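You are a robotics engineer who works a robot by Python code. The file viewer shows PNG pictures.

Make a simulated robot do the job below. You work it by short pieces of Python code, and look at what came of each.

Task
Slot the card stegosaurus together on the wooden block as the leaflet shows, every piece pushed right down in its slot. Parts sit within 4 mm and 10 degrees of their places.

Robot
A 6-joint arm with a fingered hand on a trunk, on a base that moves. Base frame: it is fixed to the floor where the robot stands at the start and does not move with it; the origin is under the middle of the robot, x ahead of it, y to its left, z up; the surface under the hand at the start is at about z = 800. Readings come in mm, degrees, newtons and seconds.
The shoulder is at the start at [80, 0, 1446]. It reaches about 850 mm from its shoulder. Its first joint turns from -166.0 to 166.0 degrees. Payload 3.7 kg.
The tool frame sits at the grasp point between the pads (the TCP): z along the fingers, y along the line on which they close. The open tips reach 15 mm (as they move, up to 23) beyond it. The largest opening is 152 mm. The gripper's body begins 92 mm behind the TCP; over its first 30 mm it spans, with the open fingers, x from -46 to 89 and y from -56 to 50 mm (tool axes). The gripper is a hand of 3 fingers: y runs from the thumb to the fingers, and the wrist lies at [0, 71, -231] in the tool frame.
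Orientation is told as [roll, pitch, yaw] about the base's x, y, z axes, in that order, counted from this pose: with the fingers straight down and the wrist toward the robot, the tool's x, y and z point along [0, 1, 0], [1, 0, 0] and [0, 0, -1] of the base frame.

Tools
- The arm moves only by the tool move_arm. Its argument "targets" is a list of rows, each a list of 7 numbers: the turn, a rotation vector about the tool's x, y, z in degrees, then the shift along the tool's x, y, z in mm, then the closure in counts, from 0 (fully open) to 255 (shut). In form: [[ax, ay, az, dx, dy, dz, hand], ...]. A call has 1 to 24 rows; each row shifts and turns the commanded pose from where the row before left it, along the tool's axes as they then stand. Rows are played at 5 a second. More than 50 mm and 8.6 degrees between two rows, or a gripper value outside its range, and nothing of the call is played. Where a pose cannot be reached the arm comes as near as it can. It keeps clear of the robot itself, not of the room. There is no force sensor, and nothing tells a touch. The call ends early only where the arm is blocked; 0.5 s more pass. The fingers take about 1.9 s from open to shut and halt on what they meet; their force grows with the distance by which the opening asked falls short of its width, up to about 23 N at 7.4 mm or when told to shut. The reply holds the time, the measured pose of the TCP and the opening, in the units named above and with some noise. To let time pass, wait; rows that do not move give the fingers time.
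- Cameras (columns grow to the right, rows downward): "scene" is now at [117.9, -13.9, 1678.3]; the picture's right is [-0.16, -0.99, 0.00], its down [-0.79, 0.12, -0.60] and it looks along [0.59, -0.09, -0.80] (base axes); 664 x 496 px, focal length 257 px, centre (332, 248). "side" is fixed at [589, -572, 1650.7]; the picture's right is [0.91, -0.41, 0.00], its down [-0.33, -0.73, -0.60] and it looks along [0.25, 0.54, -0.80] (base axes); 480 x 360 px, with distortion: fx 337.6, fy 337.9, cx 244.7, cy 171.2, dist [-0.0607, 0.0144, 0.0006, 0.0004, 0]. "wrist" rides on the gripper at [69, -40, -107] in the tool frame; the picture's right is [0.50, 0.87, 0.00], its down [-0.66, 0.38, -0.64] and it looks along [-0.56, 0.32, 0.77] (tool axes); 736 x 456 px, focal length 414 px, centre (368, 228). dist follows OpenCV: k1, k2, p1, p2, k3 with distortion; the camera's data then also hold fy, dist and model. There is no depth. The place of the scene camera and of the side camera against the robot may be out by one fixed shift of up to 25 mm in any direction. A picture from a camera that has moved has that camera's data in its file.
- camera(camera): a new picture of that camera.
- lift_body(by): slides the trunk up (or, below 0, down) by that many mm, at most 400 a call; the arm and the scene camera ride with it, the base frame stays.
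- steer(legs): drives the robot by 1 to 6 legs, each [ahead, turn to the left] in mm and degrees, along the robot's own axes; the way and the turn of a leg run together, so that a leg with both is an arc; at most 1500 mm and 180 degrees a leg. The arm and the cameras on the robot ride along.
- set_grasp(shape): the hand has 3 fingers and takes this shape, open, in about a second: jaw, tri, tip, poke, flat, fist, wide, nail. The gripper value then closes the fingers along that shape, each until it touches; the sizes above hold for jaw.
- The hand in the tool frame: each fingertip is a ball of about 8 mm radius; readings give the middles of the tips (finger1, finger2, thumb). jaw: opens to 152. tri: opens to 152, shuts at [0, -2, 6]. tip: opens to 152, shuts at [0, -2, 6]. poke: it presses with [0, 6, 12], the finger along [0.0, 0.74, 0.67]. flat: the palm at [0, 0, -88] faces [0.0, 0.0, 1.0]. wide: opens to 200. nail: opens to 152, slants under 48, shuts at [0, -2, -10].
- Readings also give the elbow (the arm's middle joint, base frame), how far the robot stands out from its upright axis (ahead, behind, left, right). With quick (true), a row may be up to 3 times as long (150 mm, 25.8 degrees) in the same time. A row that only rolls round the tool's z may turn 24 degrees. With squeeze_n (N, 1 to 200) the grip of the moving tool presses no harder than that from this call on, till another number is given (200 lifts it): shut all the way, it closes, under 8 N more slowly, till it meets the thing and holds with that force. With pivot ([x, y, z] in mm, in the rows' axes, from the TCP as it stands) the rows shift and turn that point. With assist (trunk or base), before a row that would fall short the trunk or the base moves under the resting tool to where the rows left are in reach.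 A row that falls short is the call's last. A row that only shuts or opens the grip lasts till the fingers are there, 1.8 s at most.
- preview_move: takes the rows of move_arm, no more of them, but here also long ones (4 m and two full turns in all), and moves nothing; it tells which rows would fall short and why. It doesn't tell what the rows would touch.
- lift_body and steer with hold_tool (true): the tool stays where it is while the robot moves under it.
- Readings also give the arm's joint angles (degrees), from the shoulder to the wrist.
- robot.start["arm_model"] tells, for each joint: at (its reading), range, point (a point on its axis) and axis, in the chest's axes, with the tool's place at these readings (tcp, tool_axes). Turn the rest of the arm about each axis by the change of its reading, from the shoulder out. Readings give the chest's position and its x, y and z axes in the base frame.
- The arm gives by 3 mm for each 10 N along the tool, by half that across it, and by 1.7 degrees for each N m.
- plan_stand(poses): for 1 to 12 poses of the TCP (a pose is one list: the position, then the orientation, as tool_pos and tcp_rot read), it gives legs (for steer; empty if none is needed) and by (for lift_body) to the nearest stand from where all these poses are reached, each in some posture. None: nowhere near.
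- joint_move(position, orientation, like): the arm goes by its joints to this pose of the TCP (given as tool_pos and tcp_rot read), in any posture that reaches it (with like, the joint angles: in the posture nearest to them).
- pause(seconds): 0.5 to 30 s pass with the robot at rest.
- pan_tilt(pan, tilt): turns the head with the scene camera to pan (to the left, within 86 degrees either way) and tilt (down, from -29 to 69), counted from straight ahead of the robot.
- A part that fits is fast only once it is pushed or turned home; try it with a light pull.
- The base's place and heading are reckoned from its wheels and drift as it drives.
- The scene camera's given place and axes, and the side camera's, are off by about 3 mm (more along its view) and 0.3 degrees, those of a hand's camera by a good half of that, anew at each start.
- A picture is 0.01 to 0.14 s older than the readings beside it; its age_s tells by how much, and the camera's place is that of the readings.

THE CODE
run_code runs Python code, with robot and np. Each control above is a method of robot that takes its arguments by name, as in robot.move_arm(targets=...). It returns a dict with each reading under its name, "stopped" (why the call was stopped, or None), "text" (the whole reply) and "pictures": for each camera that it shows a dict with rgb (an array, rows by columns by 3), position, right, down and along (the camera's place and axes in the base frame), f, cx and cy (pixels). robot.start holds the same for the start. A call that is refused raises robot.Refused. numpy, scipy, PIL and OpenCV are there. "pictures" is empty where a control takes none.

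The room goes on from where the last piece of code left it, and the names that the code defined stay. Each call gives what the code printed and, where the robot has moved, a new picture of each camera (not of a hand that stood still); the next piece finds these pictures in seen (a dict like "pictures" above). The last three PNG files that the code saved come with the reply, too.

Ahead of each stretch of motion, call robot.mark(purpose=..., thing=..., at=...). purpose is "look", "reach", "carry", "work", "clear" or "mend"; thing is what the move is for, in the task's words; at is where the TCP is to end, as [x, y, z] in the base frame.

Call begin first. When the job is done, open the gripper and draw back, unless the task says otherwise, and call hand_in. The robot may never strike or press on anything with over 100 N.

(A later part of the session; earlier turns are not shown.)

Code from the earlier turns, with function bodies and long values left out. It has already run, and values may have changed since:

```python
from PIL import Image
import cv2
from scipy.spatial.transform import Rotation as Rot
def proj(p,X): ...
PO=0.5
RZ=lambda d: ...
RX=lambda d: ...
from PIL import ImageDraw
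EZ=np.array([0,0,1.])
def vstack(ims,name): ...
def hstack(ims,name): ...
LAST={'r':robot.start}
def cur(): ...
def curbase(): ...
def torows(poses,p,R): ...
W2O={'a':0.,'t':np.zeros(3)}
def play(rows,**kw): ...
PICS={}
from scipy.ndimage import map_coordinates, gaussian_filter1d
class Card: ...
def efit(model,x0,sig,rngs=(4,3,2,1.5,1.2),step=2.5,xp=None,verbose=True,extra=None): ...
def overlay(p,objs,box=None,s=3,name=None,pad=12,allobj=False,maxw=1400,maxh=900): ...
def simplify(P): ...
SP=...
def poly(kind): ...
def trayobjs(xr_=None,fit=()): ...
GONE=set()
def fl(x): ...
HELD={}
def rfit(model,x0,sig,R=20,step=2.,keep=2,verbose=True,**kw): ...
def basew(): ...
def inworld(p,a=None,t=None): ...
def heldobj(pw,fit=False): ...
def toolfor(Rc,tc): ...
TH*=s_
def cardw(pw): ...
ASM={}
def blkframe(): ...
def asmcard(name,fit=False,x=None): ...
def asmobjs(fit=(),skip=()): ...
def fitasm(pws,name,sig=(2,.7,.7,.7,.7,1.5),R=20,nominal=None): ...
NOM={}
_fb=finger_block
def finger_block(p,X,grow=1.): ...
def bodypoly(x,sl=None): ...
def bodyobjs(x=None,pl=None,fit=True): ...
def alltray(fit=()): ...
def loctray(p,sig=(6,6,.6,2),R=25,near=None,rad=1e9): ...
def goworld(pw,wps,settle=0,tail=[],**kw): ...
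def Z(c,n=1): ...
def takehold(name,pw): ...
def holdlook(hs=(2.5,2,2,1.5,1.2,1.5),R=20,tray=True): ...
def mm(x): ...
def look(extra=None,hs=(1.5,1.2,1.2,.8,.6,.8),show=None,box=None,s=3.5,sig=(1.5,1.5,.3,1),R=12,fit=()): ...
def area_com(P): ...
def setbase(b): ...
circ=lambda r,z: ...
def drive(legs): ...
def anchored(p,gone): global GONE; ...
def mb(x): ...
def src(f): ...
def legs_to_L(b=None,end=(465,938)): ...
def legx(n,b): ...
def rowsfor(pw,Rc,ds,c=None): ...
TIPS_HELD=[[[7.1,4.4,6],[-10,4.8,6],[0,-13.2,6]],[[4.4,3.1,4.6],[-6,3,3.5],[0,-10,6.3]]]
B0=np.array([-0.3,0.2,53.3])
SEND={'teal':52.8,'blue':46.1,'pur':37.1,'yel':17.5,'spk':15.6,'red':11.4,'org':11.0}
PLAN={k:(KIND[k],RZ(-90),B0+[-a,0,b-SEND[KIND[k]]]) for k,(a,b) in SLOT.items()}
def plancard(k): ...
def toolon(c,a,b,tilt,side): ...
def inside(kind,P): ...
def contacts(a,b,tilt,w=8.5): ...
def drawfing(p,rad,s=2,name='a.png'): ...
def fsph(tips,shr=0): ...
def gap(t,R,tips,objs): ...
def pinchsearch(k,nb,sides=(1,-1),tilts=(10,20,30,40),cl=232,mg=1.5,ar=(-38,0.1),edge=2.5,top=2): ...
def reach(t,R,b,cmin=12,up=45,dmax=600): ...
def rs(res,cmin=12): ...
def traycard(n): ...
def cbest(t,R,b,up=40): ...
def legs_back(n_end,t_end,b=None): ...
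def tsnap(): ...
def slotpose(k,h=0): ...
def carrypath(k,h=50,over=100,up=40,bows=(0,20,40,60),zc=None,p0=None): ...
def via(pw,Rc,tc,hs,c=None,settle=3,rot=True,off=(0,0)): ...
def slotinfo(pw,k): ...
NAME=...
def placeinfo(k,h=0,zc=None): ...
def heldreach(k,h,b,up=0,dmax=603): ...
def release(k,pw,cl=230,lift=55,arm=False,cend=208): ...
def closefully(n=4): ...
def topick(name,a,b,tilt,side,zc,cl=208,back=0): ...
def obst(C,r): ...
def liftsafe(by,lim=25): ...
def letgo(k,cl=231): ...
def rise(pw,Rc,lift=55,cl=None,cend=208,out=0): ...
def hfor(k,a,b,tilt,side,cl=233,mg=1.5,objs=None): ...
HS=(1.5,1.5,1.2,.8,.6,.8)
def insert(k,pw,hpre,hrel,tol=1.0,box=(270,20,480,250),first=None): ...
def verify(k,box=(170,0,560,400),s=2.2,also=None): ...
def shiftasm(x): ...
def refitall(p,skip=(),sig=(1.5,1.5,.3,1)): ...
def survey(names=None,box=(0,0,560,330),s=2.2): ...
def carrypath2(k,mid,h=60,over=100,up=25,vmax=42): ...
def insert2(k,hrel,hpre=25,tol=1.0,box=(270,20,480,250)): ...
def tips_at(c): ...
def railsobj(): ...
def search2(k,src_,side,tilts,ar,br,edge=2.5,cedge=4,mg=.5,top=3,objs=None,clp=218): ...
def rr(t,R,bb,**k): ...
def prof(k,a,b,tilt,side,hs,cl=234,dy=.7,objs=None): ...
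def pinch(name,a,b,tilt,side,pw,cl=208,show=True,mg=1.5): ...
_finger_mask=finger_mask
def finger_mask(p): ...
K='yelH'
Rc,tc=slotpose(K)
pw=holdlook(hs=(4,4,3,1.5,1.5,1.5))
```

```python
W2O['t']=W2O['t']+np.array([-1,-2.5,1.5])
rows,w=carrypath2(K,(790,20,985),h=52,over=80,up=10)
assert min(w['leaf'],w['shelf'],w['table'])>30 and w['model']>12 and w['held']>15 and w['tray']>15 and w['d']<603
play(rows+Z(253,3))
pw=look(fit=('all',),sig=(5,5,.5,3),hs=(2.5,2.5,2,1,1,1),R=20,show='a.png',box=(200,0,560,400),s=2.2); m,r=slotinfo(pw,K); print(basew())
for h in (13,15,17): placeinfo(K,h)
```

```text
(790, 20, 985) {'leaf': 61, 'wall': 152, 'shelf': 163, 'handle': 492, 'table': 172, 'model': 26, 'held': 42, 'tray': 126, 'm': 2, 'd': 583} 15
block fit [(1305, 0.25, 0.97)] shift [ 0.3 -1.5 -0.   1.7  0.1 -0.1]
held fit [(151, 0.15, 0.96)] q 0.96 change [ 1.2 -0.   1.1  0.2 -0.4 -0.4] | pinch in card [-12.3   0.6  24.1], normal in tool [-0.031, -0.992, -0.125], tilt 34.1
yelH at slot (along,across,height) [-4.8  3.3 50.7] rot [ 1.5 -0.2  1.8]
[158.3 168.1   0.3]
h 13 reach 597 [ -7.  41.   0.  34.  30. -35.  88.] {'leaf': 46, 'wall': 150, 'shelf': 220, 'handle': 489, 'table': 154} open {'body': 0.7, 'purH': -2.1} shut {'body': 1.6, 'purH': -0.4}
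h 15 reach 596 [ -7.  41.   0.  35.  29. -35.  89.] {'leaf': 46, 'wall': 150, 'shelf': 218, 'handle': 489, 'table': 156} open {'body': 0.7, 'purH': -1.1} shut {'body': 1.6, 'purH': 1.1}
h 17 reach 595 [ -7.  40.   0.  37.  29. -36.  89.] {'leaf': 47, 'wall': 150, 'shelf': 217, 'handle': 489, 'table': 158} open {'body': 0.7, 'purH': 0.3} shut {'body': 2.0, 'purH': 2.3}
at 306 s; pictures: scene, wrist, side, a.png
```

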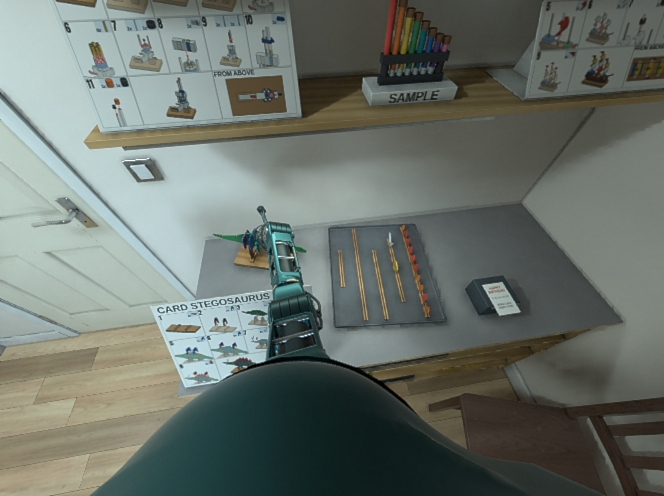

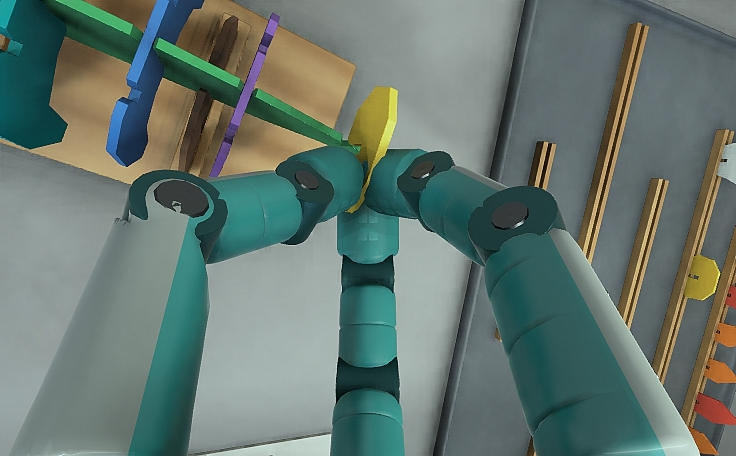

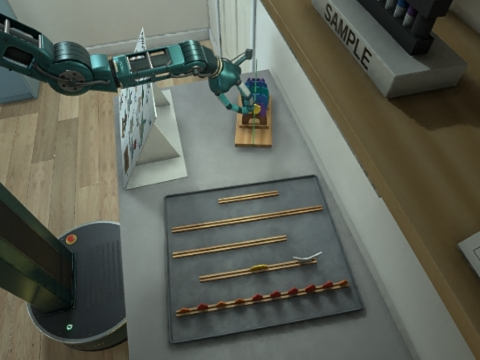

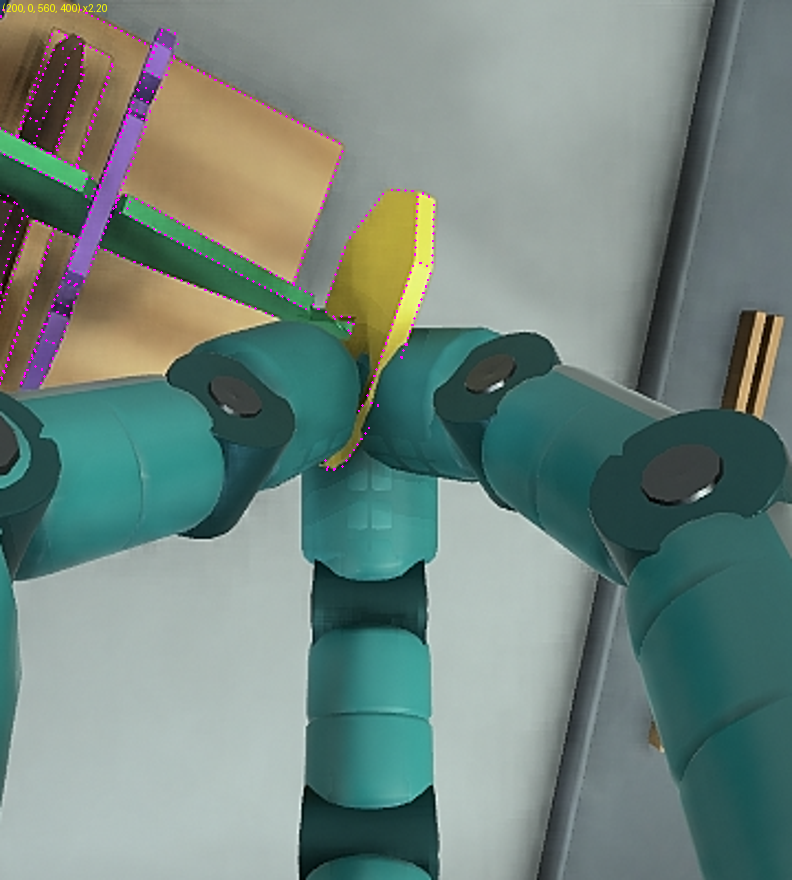

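```python
LEAN={}
_slotpose=slotpose
def slotpose(k,h=0):
    R,t=_slotpose(k,0)
    if k in LEAN:
        rx,rz,pb=LEAN[k]; R2=R@RX(rx)@RZ(rz); return R2,t+R@[0,0,pb+h]-R2@[0,0,pb]
    return R,t+R[:,2]*h
def slotinfo(pw,k):
    Rc,tc=_slotpose(k); R2,_=slotpose(k); c=cardw(pw); e=LEAN[k][2] if k in LEAN else SEND[PLAN[k][0]]-8; m=Rc.T@(c.w([0,0,e])-(tc+Rc@[0,0,e])); r=Rot.from_matrix(R2.T@c.R).as_rotvec(degrees=True)
    print(k,'at slot (along,across,height)',m,'rot',r); return m,r
def viak(pw,k,hs,settle=3):
    t0,R0=pw['tool']; poses=[]
    for h in hs:
        Rc,tc=slotpose(k,h); R=Rc@HELD['R'].T; poses.append((tc-R@HELD['t'],R,253))
    return play(torows(poses,t0,R0)+Z(253,settle))
LEAN[K]=(3,2,4)
fitasm([pw],'body',sig=(1,.3,.3,1.5,.4,.3),R=6); fitasm([pw],'purH',sig=(1.5,1,2,.4,.4,.3),R=6)
for h in (12,14,16): placeinfo(K,h)
viak(pw,K,[48,41,32,23])
pw=look(fit=('all',),hs=HS,show='a.png',box=(270,20,480,250),s=3.8); m,r=slotinfo(pw,K); print(gap(*pw['tool'],LAST['r']['fingertips'],asmobjs(skip=('legT','legH'))))
```

```text
coarse [0.98] fit [(410, 0.14, 0.99)]
body change [ 0.   0.2 -0.  -0.1  0.  -0. ] sd [0.  0.1 0.  0.2 0.  0.2] -> at [-0.7 -0.8 53.4] rot [-0.   0.3 -0. ] off [-0.4 -1.   0.3]
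coarse [0.96] fit [(249, 0.16, 0.98)]
purH change [-0.3  0.1  0.6 -0.3 -0.1 -0.2] sd [0.1 0.3 0.1 0.2 0.1 0.2] -> at [-60.4  -1.2  66.5] rot [-0.2  0.  -1.3] off [-0.8 -1.4 -0.3]
h 12 reach 595 [ -5.  39.   0.  36.  38. -37.  81.] {'leaf': 39, 'wall': 155, 'shelf': 226, 'handle': 496, 'table': 153} open {'body': 1.1, 'purH': 1.0} shut {'body': 1.2, 'purH': 2.7}
h 14 reach 594 [ -5.  39.   0.  37.  37. -37.  82.] {'leaf': 40, 'wall': 155, 'shelf': 224, 'handle': 496, 'table': 155} open {'body': 1.1, 'purH': 2.0} shut {'body': 1.9, 'purH': 4.0}
h 16 reach 593 [ -5.  39.   0.  39.  37. -38.  82.] {'leaf': 41, 'wall': 155, 'shelf': 222, 'handle': 496, 'table': 157} open {'body': 1.1, 'purH': 3.1} shut {'body': 2.3, 'purH': 5.2}
block fit [(1204, 0.23, 0.97)] shift [ 0.7 -0.4 -0.  -0.8  0.2 -0.1]
held fit [(148, 0.14, 0.94)] q 0.94 change [ 0.  -0.1  0.2  0.  -0.  -0.1] | pinch in card [-12.3   0.7  24.2], normal in tool [-0.035, -0.991, -0.128], tilt 34.0
yelH at slot (along,across,height) [ 0.3 -1.4 21.1] rot [-0.2  0.  -0.1]
{'body': 4.5, 'teal': 51.9, 'blueT': 81.6, 'blueH': 26.5, 'purH': 9.1, 'purT': 112.3}
at 308 s; pictures: scene, wrist, side, a.png
```

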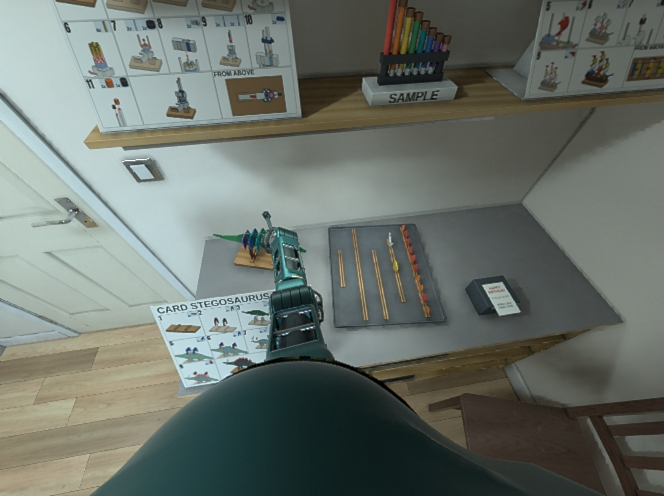

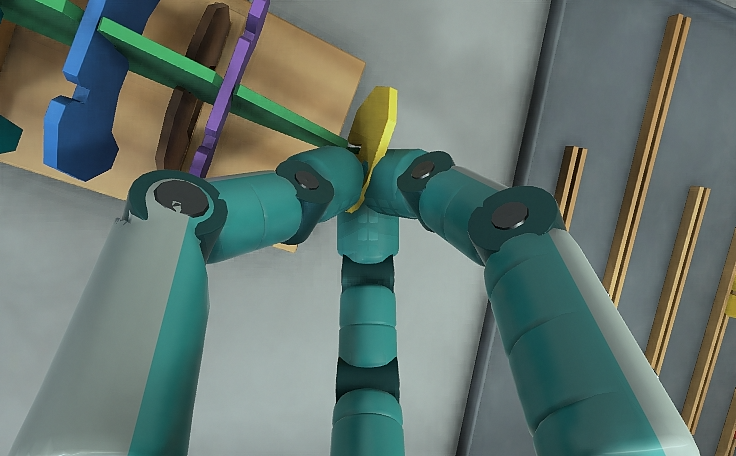

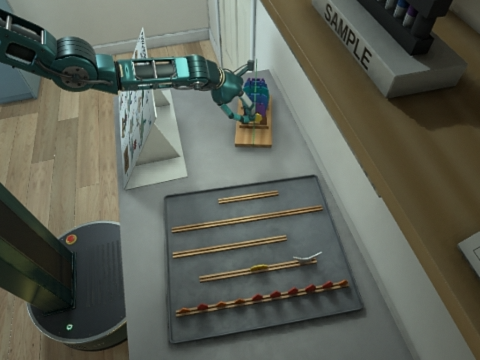

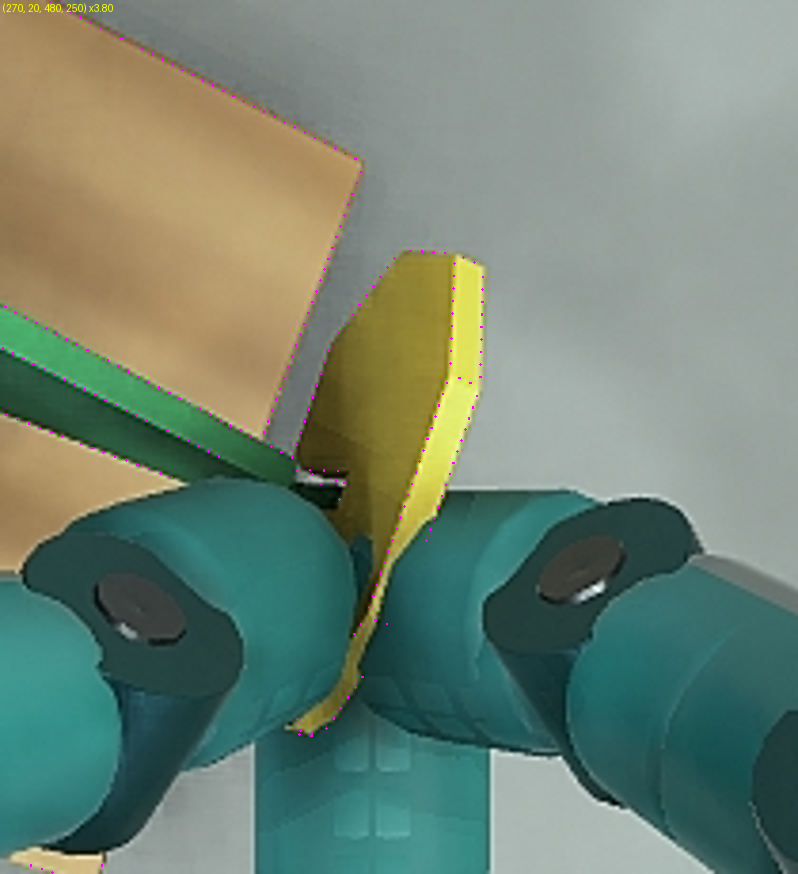

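```python
def insert2(k,hrel,hpre=22,tol=.9,box=(270,20,480,250),pw=None):
    Rc,tc=_slotpose(k)
    if pw is None: pw=look(fit=('all',),hs=HS)
    m,r=slotinfo(pw,k)
    for i in range(2):
        if np.abs(m[:2]).max()<tol and np.abs(r).max()<1.5: break
        if np.abs(r).max()>=1.5: viak(pw,k,[m[2]-.3])
        else: play(rowsfor(pw,Rc,[(-m[0]*.85,-m[1]*.85,-min(1,max(m[2]-hpre+1.5,0)))])+Z(253,3))
        pw=look(fit=('all',),hs=HS); m,r=slotinfo(pw,k)
    assert np.abs(m[:2]).max()<tol+.3
    dz=m[2]-hrel-1; n=max(1,int(np.ceil(dz/3.5)))
    play(rowsfor(pw,Rc,[(-m[0]*.7,-m[1]*.7,-1)]+[(0,0,-dz/n)]*n)+Z(253,3))
    pw=look(fit=('all',),hs=HS,show='a.png',box=box,s=3.8); m,r=slotinfo(pw,k)
    print({a:v for a,v in gap(*pw['tool'],tips_at(234),asmobjs()).items() if v<10}); return pw,m,r
pw,m,r=insert2(K,12.5,pw=pw)
```

```text
yelH at slot (along,across,height) [ 0.3 -1.4 21.1] rot [-0.2  0.  -0.1]
block fit [(1283, 0.23, 0.96)] shift [ 0.2 -0.2  0.   0.6  0.1 -0.1]
held fit [(144, 0.14, 0.94)] q 0.94 change [ 0.  -0.1  0.   0.  -0.  -0.1] | pinch in card [-12.3   0.7  24.2], normal in tool [-0.035, -0.991, -0.128], tilt 33.9
yelH at slot (along,across,height) [ 0.   0.2 20.7] rot [-0.2 -0.1 -0. ]
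block fit [(1239, 0.31, 0.94)] shift [-1.3  0.8 -0.2 -1.   0.1  0.1]
held fit [(139, 0.13, 0.95)] q 0.95 change [-0.  0.  0. -0.  0.  0.] | pinch in card [-12.3   0.7  24.2], normal in tool [-0.035, -0.991, -0.128], tilt 33.9
yelH at slot (along,across,height) [-0.1  0.3 12.1] rot [-0.3  0.1  0.2]
{'body': 1.2, 'purH': 1.0}
at 310 s; pictures: scene, wrist, side, a.png
```

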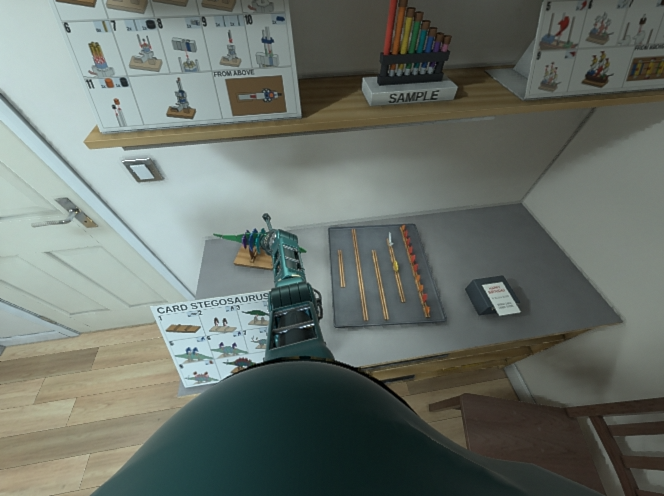

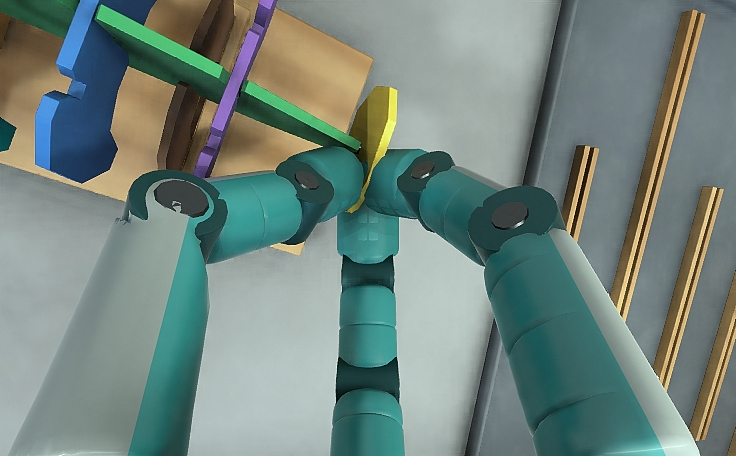

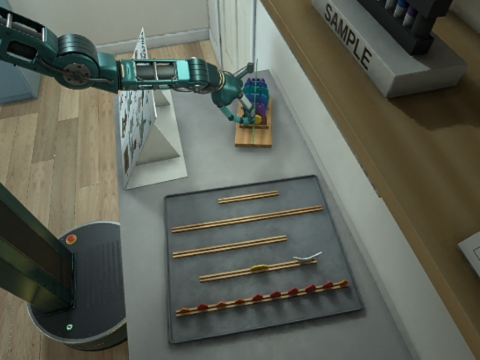

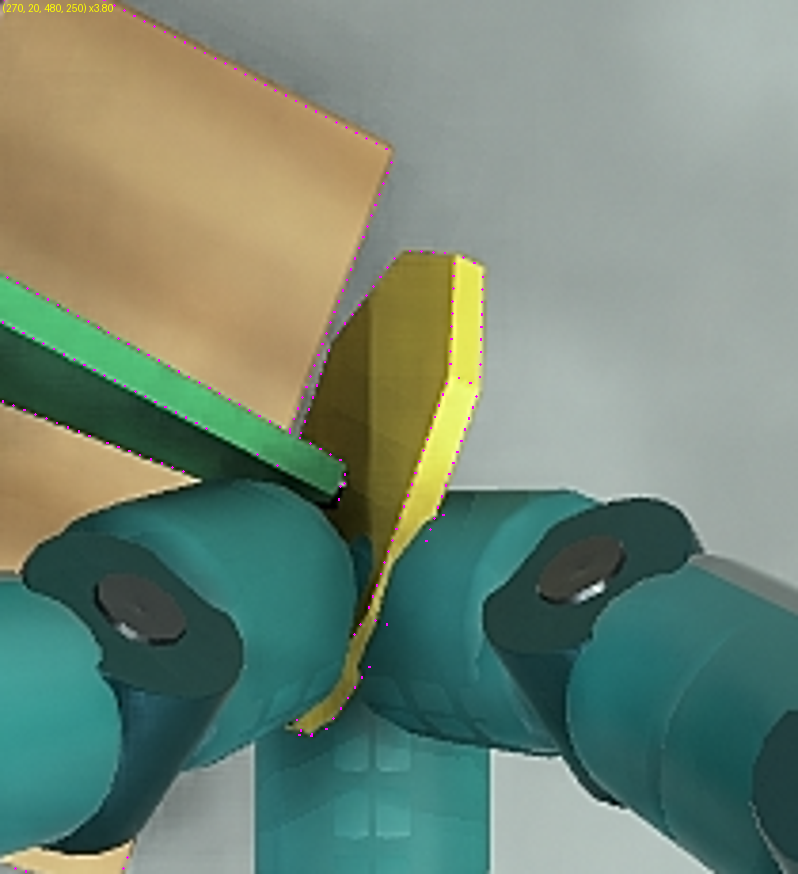

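```python
def letgo(k,cl=234):
    Rc,tc=_slotpose(k); robot.mark(purpose='clear',thing=NAME[PLAN[k][0]],at=fl(cur()[0]+EZ*55))
    play(Z(241)+Z(cl)+Z(cl,2)); print('open',LAST['r']['fingertips'])
    Rb,tb=blkframe(); ASM[k]=(PLAN[k][0],Rb.T@Rc,Rb.T@(tc-tb)); NOM[k]=PLAN[k][1:]; HELD.clear()
letgo(K,cl=234); pw=verify(K,box=(230,0,500,300),s=3)
```

```text
open [[11.3, 6.9, 6.4], [-12.0, 8.3, 6.8], [0.2, -15.1, 4.9]]
block fit [(1224, 0.22, 0.94)] shift [ 0.2  0.   0.2 -0.2  0.   0. ]
coarse [0.98] fit [(130, 0.12, 0.98)]
yelH change [ 0.5 -0.2  0.2  0.1  0.1  1.7] sd [0.1 0.4 0.1 0.2 0.1 0.4] -> at [-104.    -0.9   66.8] rot [ 0.8 -0.2  0.2] off [-0.4 -1.1  1.3]
at 312 s; pictures: scene, wrist, side, a.png
```

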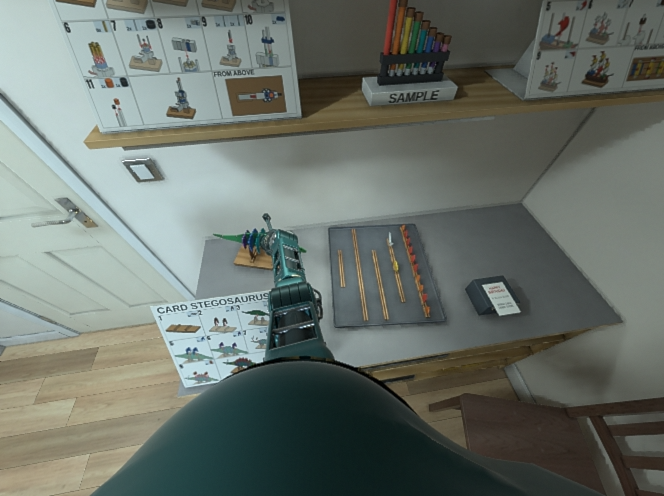

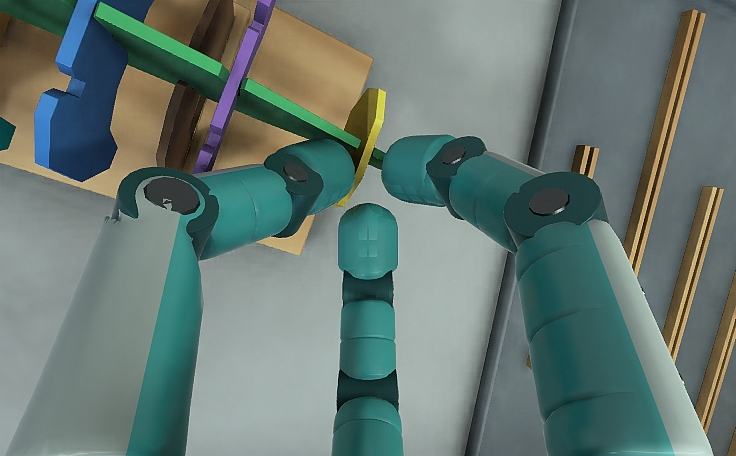

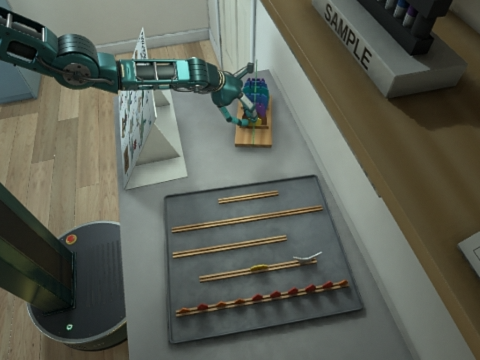

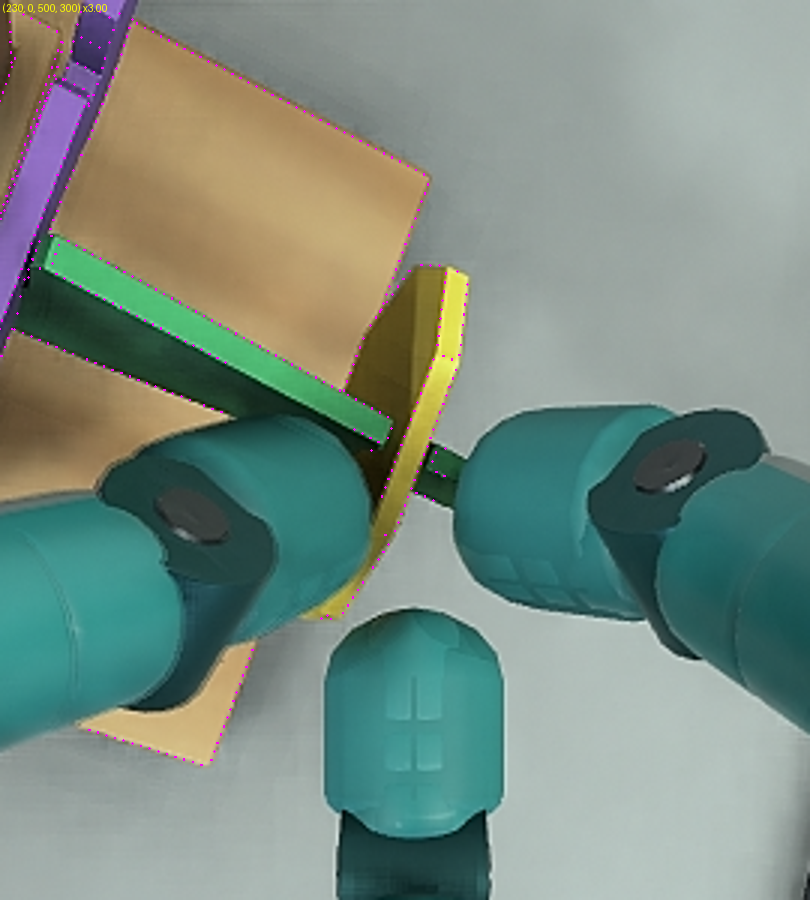

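```python
rise(pw,Rc,lift=55)
pw=survey(['body','purH','yelH'],box=(130,0,500,300),s=3)
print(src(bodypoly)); print(SP['body']); print([(k,'pw' in v) for k,v in PICS.items()][-70:])
```

```text
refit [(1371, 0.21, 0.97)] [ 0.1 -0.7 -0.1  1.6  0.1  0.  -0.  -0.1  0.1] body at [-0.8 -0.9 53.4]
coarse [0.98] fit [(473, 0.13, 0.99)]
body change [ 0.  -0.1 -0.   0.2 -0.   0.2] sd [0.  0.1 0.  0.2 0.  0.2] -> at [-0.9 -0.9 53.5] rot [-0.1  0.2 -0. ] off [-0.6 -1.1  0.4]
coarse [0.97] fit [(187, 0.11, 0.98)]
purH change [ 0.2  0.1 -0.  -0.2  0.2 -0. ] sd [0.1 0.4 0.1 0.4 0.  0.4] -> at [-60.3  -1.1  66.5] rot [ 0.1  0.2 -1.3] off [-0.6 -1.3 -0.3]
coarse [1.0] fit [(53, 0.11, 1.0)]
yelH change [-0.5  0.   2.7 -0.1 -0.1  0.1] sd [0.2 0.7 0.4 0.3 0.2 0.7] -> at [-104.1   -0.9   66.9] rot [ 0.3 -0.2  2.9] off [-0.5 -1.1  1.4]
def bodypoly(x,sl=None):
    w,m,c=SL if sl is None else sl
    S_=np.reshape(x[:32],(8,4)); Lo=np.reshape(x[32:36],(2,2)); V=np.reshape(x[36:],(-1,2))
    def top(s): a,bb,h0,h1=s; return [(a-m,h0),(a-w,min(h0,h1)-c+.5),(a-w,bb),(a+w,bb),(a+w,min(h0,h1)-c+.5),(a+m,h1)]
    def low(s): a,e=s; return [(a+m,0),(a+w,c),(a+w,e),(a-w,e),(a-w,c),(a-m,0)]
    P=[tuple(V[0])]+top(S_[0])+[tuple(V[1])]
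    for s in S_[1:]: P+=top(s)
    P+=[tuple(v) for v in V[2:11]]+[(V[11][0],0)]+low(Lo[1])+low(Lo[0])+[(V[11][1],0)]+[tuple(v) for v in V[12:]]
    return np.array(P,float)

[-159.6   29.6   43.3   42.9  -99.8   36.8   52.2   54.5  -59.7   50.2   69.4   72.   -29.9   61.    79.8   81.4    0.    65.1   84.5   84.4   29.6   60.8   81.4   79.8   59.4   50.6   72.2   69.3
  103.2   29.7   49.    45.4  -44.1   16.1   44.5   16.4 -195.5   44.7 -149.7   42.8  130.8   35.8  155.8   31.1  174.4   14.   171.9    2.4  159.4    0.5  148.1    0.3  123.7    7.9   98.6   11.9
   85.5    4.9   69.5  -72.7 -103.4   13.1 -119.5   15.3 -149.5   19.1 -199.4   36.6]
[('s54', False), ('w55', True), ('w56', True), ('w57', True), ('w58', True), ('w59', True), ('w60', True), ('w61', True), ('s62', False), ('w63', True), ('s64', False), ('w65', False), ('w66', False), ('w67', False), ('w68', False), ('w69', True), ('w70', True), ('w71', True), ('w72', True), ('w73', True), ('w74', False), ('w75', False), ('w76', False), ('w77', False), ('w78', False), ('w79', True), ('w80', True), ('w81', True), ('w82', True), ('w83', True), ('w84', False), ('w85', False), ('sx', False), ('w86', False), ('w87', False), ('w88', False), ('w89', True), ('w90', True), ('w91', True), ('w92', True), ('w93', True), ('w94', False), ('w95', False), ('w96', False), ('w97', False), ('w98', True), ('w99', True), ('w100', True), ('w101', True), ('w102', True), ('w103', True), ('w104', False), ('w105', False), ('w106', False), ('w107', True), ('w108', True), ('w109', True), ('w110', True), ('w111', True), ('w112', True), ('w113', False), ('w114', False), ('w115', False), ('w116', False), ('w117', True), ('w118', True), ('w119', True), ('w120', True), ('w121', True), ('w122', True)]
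at 313 s; pictures: scene, wrist, side, a.png
```

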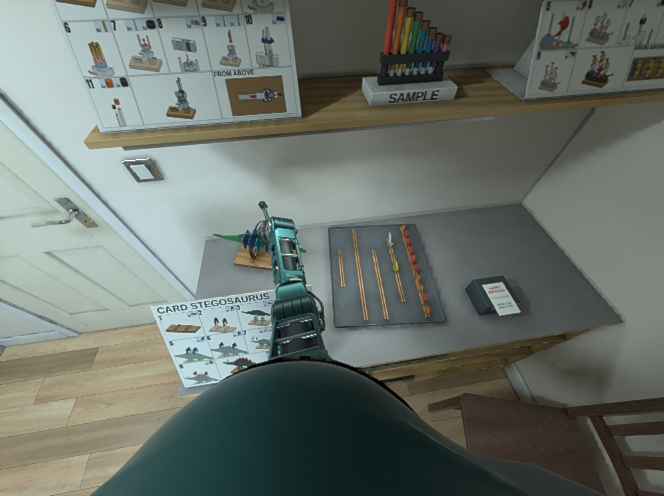

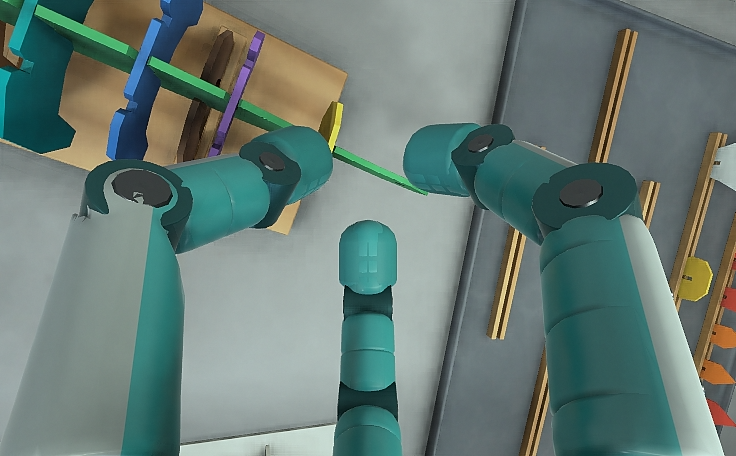

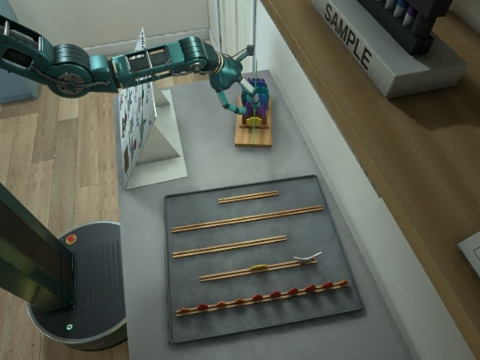

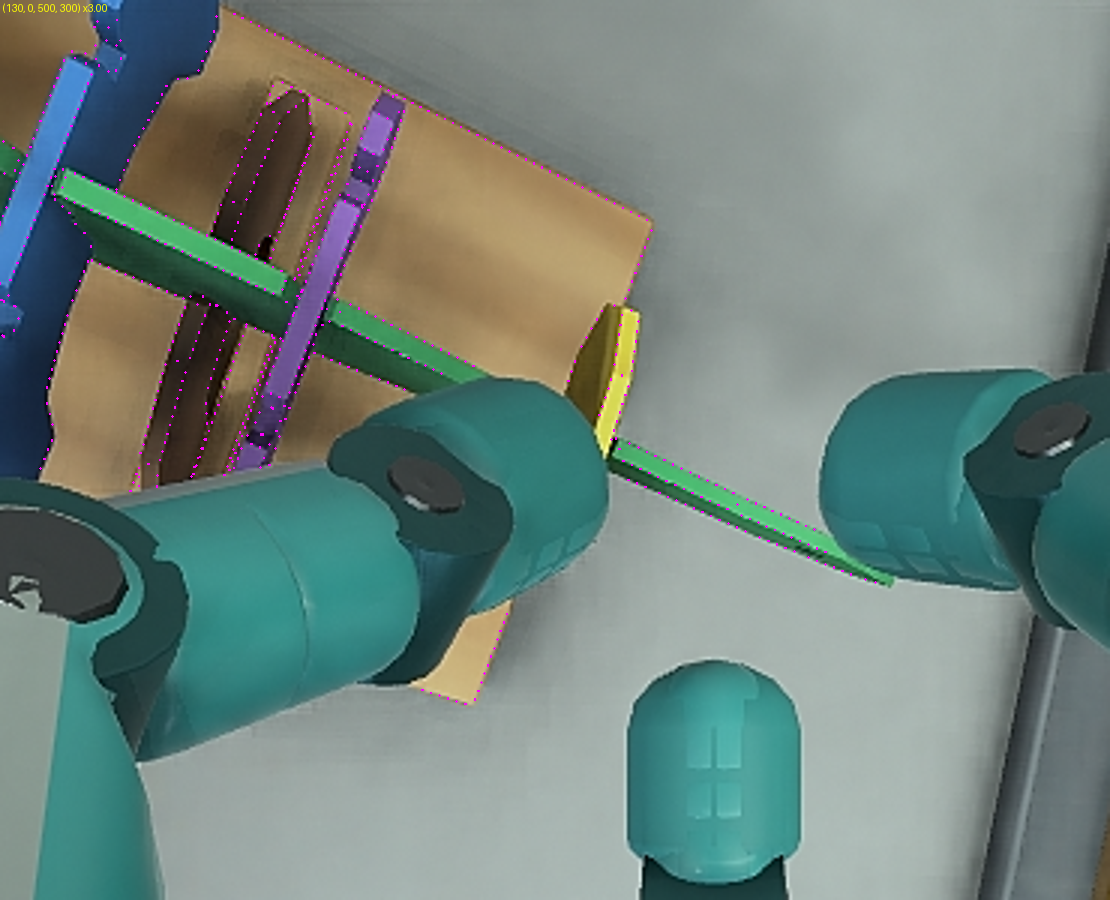

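```python
cands=[]
keys=list(PICS.keys()); ib=keys.index('w55') if 'w55' in keys else None
tb_=bodyobjs(fit=True) ; print(keys)
G0=set(GONE); GONE.discard('body'); bt=[o for o in bodyobjs(fit=True) if getattr(o,'name','')=='body'][0]; GONE.update(G0)
for k,p in PICS.items():
    if p['f']<400 or 'w2o' not in p: continue
    try: n=int(k[1:])
    except: n=-1
    onblock='pw' in p and n>=52
    q=p['pw'] if onblock else inworld(p); c=asmcard('body') if onblock else bt
    if (not onblock) and n>47: continue
    X=c.w(np.array([[103.2,0,30.],[103.2,0,45]])); uv=proj(q,X); v=X[0]-q['position']; L=np.linalg.norm(v)
    if (uv>4).all() and (uv[:,0]<732).all() and (uv[:,1]<452).all() and v@q['along']>0 and not _finger_mask(p)[int(uv[0,1]),int(uv[0,0])]:
        cands.append((np.linalg.norm(uv[0]-uv[1])/15*abs(v@c.R[:,1])/L,k,onblock,uv[0],q,c))
cands.sort(key=lambda x:-x[0]); print([(round(c[0],2),c[1],c[2]) for c in cands[:14]])
ims=[]
for s_,k,ob,uv,q,c in cands[:8]:
    c.fit=True; u,v=uv.astype(int); ims.append(overlay(q,[c],box=(max(u-25,0),max(v-25,0),min(u+25,736),min(v+25,456)),s=7))
vstack([hstack(ims[:4]),hstack(ims[4:])]).save('a.png')
```

```text
['w0', 's0', 'd0', 'w1', 'w2', 'd2', 'w3', 'w4', 'w5', 'w6', 's6', 'w7', 's7', 'd7', 'w8', 'w9', 'w10', 'w11', 'w13', 'w14', 'w15', 'w16', 'w17', 'w18', 'w19', 'w20', 'w21', 'w22', 'w23', 'w24', 'w25', 'w30', 's30', 'w26', 'w27', 'w28', 'w29', 's31', 's32', 'w33', 'w34', 'w35', 'w36', 'w37', 'w38', 'w39', 'w40', 'w41', 's42', 's43', 'w44', 's45', 'w46', 'w47', 'w48', 'w49', 'w50', 'w51', 'w52', 's53', 's54', 'w55', 'w56', 'w57', 'w58', 'w59', 'w60', 'w61', 's62', 'w63', 's64', 'w65', 'w66', 'w67', 'w68', 'w69', 'w70', 'w71', 'w72', 'w73', 'w74', 'w75', 'w76', 'w77', 'w78', 'w79', 'w80', 'w81', 'w82', 'w83', 'w84', 'w85',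 'sx', 'w86', 'w87', 'w88', 'w89', 'w90', 'w91', 'w92', 'w93', 'w94', 'w95', 'w96', 'w97', 'w98', 'w99', 'w100', 'w101', 'w102', 'w103', 'w104', 'w105', 'w106', 'w107', 'w108', 'w109', 'w110', 'w111', 'w112', 'w113', 'w114', 'w115', 'w116', 'w117', 'w118', 'w119', 'w120', 'w121', 'w122']
[(np.float64(0.94), 'w8', False), (np.float64(0.94), 'w9', False), (np.float64(0.42), 'w7', False), (np.float64(0.21), 'w26', False), (np.float64(0.09), 'w121', True), (np.float64(0.07), 'w117', True), (np.float64(0.02), 'w47', False)]
Traceback (most recent call last):
  File "code170", line 19, in <module>
    vstack([hstack(ims[:4]),hstack(ims[4:])]).save('a.png')
            ~~~~~~^^^^^^^^^
TypeError: hstack() missing 1 required positional argument: 'name'
at 313 s; pictures: none, as the robot has not moved
```

```python
ims=[]
for s_,k,ob,uv,q,c in [cands[0],cands[2],cands[3]]:
    c.fit=True; u,v=uv.astype(int); ims.append(overlay(q,[c],box=(max(u-22,0),max(v-26,0),min(u+22,736),min(v+18,456)),s=10))
hstack(ims,'a.png')
q=cands[0][4]; overlay(q,[bt],s=3,name='b.png')
x0=SP['body'].copy()
def mdl(x):
    out=[]
    for s_,k,ob,uv,q,c in cands[:3]:
        xx=x0.copy(); xx[29]+=x[0]; xx[28]+=x[1]; xx[5]+=x[2]; xx[1]+=x[3]; xx[25]+=x[4]; xx[9]+=x[5]
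        out.append((q,[Card(simplify(bodypoly(xx)),TH,c.R,c.t+c.R@[x[6],0,x[7]],fit=True)]))
    return out
x,sd=efit(mdl,np.zeros(8),[2,1,2,2,2,2,2,2],step=1.); print(x,sd)
```

```text
fit (n,med px,frac): [(197, 0.43, 0.45), (214, 0.4, 0.49), (657, 0.16, 0.97)]
[-0.  -0.  -0.  -0.  -0.  -0.   0.   0.3] [2.  0.2 2.  2.  2.  2.  0.1 0.1]
at 313 s; pictures: a.png, b.png
```

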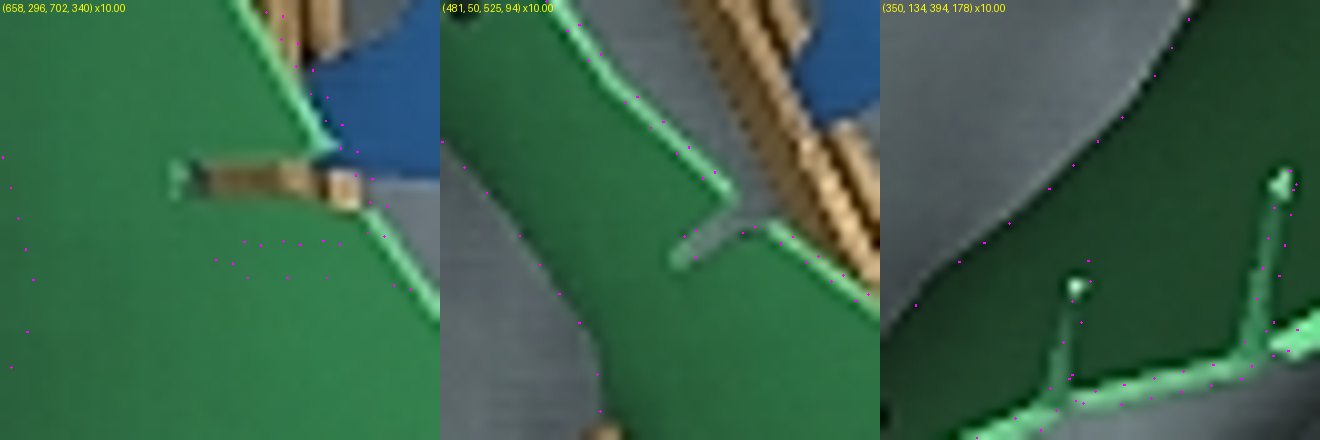

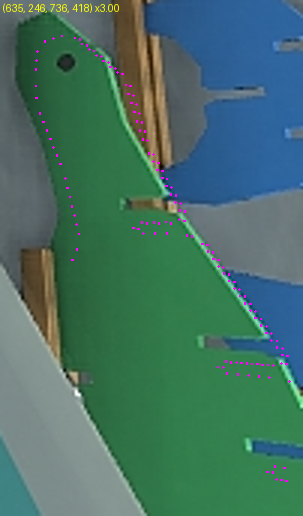

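```python
q=cands[0][4]; c0=bt
def mdl(x): return [(q,[Card(poly('body'),TH,c0.R@Rot.from_rotvec(np.radians(x[:3])).as_matrix(),c0.t+c0.R@x[3:6],fit=True)])]
x,sd=rfit(mdl,np.zeros(6),[1,1,1,6,4,4],R=25,step=1.5); print(x); c=mdl(x)[0][1][0]
# rectify the near face
sgn=np.sign((q['position']-c.t)@c.R[:,1]); A,Bv=np.meshgrid(np.arange(20,130,.1),np.arange(90,15,-.1))
X=c.w(np.stack([A.ravel(),np.full(A.size,sgn*1.4),Bv.ravel()],1)); uv=proj(q,X)-PO
im=np.stack([map_coordinates(q['rgb'][...,i].astype(float),[uv[:,1],uv[:,0]],order=3,mode='nearest').reshape(A.shape) for i in range(3)],-1).clip(0,255).astype(np.uint8)
im=Image.fromarray(im); d=ImageDraw.Draw(im); pl=poly('body'); d.line([((a-20)*10,(90-b)*10) for a,b in np.vstack([pl,pl[:1]])],fill=(255,0,255)); im.save('a.png')
```

```text
coarse [0.86] fit [(312, 0.18, 1.0)]
[ 0.3 -0.1  0.5  7.2  7.  -1.8]
at 313 s; pictures: a.png
```

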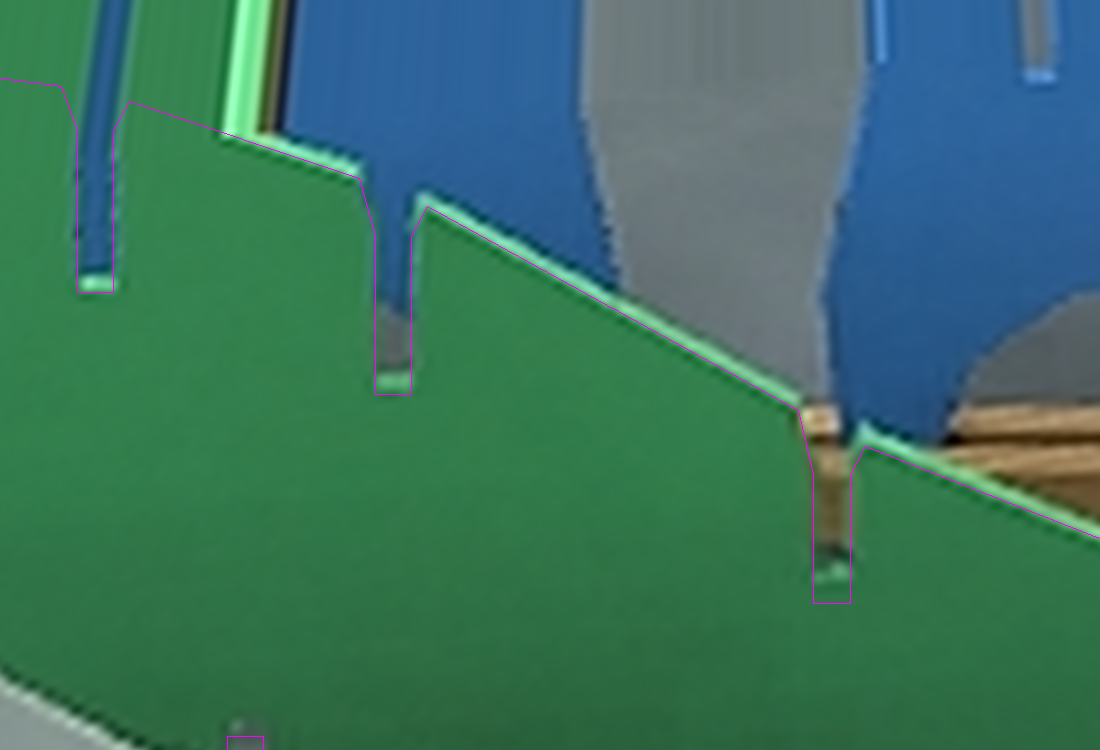

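```python
SP['body'][29]=31.3; PLAN['yelH']=('yel',RZ(-90),B0+[-103.25,0,31.3-17.5]); NOM['yelH']=PLAN['yelH'][1:]
b=basew(); print(b)
for tl in (33,36,40):
    t,R=toolon(plancard('spk'),-18.6,31.3,tl,1); print(tl,'pick',rr(*toolon(traycard('spk'),-18.6,31.3,tl,1),b),'place',' | '.join(rr(t,R,bb) for bb in [(600,920,-28),(560,935,-15),(520,945,-8),(465,940,0)]))
    t,R=toolon(plancard('yelT'),-12.5,24.5,tl,1); print('  yelT',' | '.join(rr(t+EZ*11,R,bb) for bb in [(600,920,-28),(560,935,-15),(520,945,-8),(465,940,0)]))
g,R=toolon(traycard('spk'),-18.6,31.3,37,1); o=[x for x in trayobjs() if getattr(x,'name','')!='spk']
for i,x in enumerate(o): x.name=getattr(x,'name',None) or 'rail%d'%i
print({k:v for k,v in gap(g,R,tips_at(212),o).items() if v<25})
```

```text
[159.2 166.5   0.4]
33 pick c69@1160(1050-1160 m40) place c78@1350(1150-1470 m60) | c78@1470(1110-1470 m64) | c78@1470(1060-1470 m68) | c78@1470(1050-1470 m64)
  yelT c91@1340(1140-1470 m52) | c91@1320(1080-1470 m57) | c91@1470(1050-1470 m60) | c91@1460(1050-1460 m60)
36 pick c65@1190(1050-1190 m46) place c81@1350(1140-1470 m60) | c81@1340(1100-1470 m65) | c81@1470(1050-1470 m68) | c81@1470(1050-1470 m66)
  yelT c94@1350(1150-1470 m52) | c94@1330(1100-1470 m57) | c94@1300(1050-1470 m60) | c94@1460(1050-1460 m62)
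40 pick c60@1210(1050-1210 m51) place c86@1360(1140-1470 m60) | c86@1340(1100-1470 m65) | c86@1470(1060-1470 m69) | c86@1470(1050-1470 m68)
  yelT c98@1370(1160-1470 m50) | c99@1340(1110-1470 m56) | c99@1310(1070-1470 m60) | c99@1470(1050-1470 m64)
{'rail4': 6.0, 'rail5': 12.0, 'r2': 22.7, 'r4': 17.1}
at 313 s; pictures: none, as the robot has not moved
```

```python
W2O['t']=W2O['t']-np.array([-1,-2,1.5])
pw=topick('spk',-18.6,31.3,37,1,1185,cl=212)
overlay(pw,alltray(('all','rails')),box=(0,0,736,456),s=1.6,name='b.png')
```

```text
reach at pinch 597
approach {'leaf': 71, 'wall': 56, 'shelf': 41, 'handle': 502, 'table': 213, 'model': 44} bow 0 end [ 29.  58.   0.  48. -28. -61. -96.] {'leaf': 91, 'wall': 164, 'shelf': 267, 'handle': 844, 'table': 110}
coarse [0.81, 0.69] fit [(312, 0.22, 0.91)]
tray shift [ 4.2  0.9  0.3 -1.4] sd [0.1 0.  0.  0.1] base [156.1 167.    0.1] dz -1.1
hover err [-5.2  0.6  1.9]
at 324 s; pictures: scene, wrist, side, b.png
```

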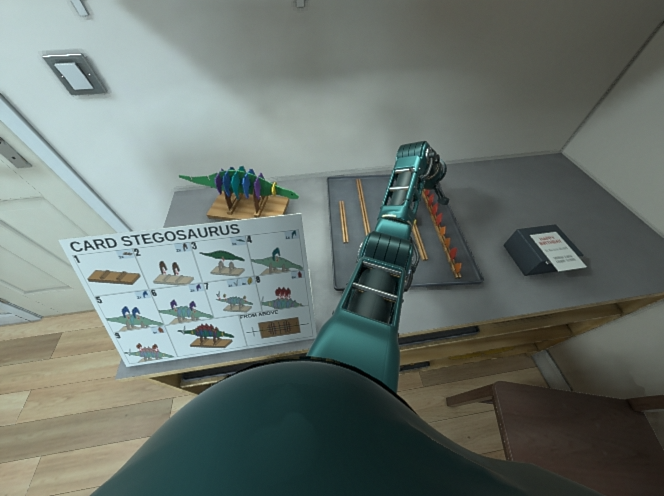

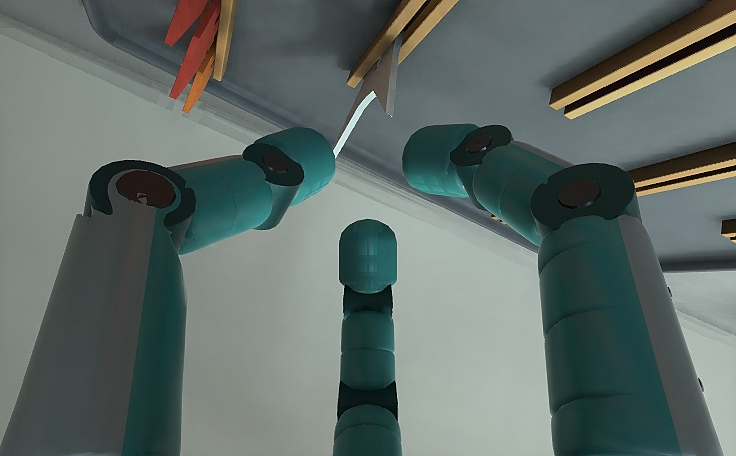

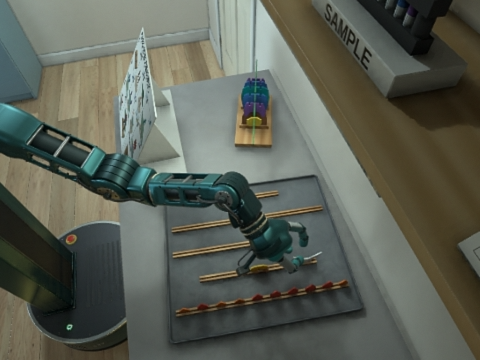

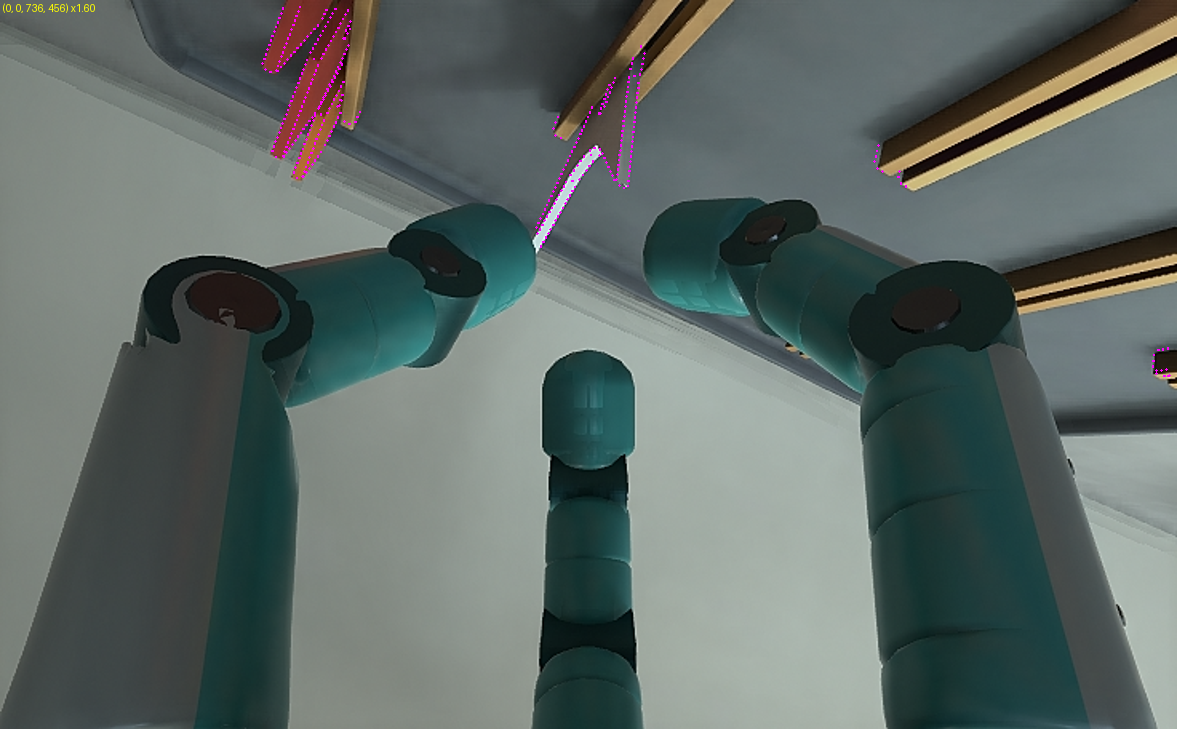

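```python
_edges=Card.edges
def edges2(s):
    A,B=_edges(s); L=np.linalg.norm(B-A,axis=1); k=L>90
    if not k.any(): return A,B
    As=[A[~k]]; Bs=[B[~k]]
    for a,b,l in zip(A[k],B[k],L[k]):
        n=int(np.ceil(l/60.3)); P=a+np.linspace(0,1,n+1)[:,None]*(b-a); As.append(P[:-1]); Bs.append(P[1:])
    return np.vstack(As),np.vstack(Bs)
Card.edges=edges2
pw=loctray(LAST['wrist'],sig=(3,3,.4,2),R=12)
overlay(pw,alltray(('all','rails')),box=(0,0,736,300),s=1.8,name='b.png')
def m1_(x):
    c=traycard('spk'); c.t=c.t+c.R@x; c.fit=True; return [(pw,[c]+trayobjs()[:8])]
print(efit(m1_,np.zeros(3),[1,.3,.3],step=1.5))
```

```text
coarse [0.89] fit [(901, 0.31, 0.95)]
tray shift [ 0.1  0.3 -0.2  1.2] sd [0.1 0.  0.  0. ] base [155.  164.5   0.2] dz 0.0
fit (n,med px,frac): [(283, 0.19, 0.97)]
(array([-0.6, -0.4, -0.4]), array([0.3, 0.1, 0.2]))
at 324 s; pictures: b.png
```

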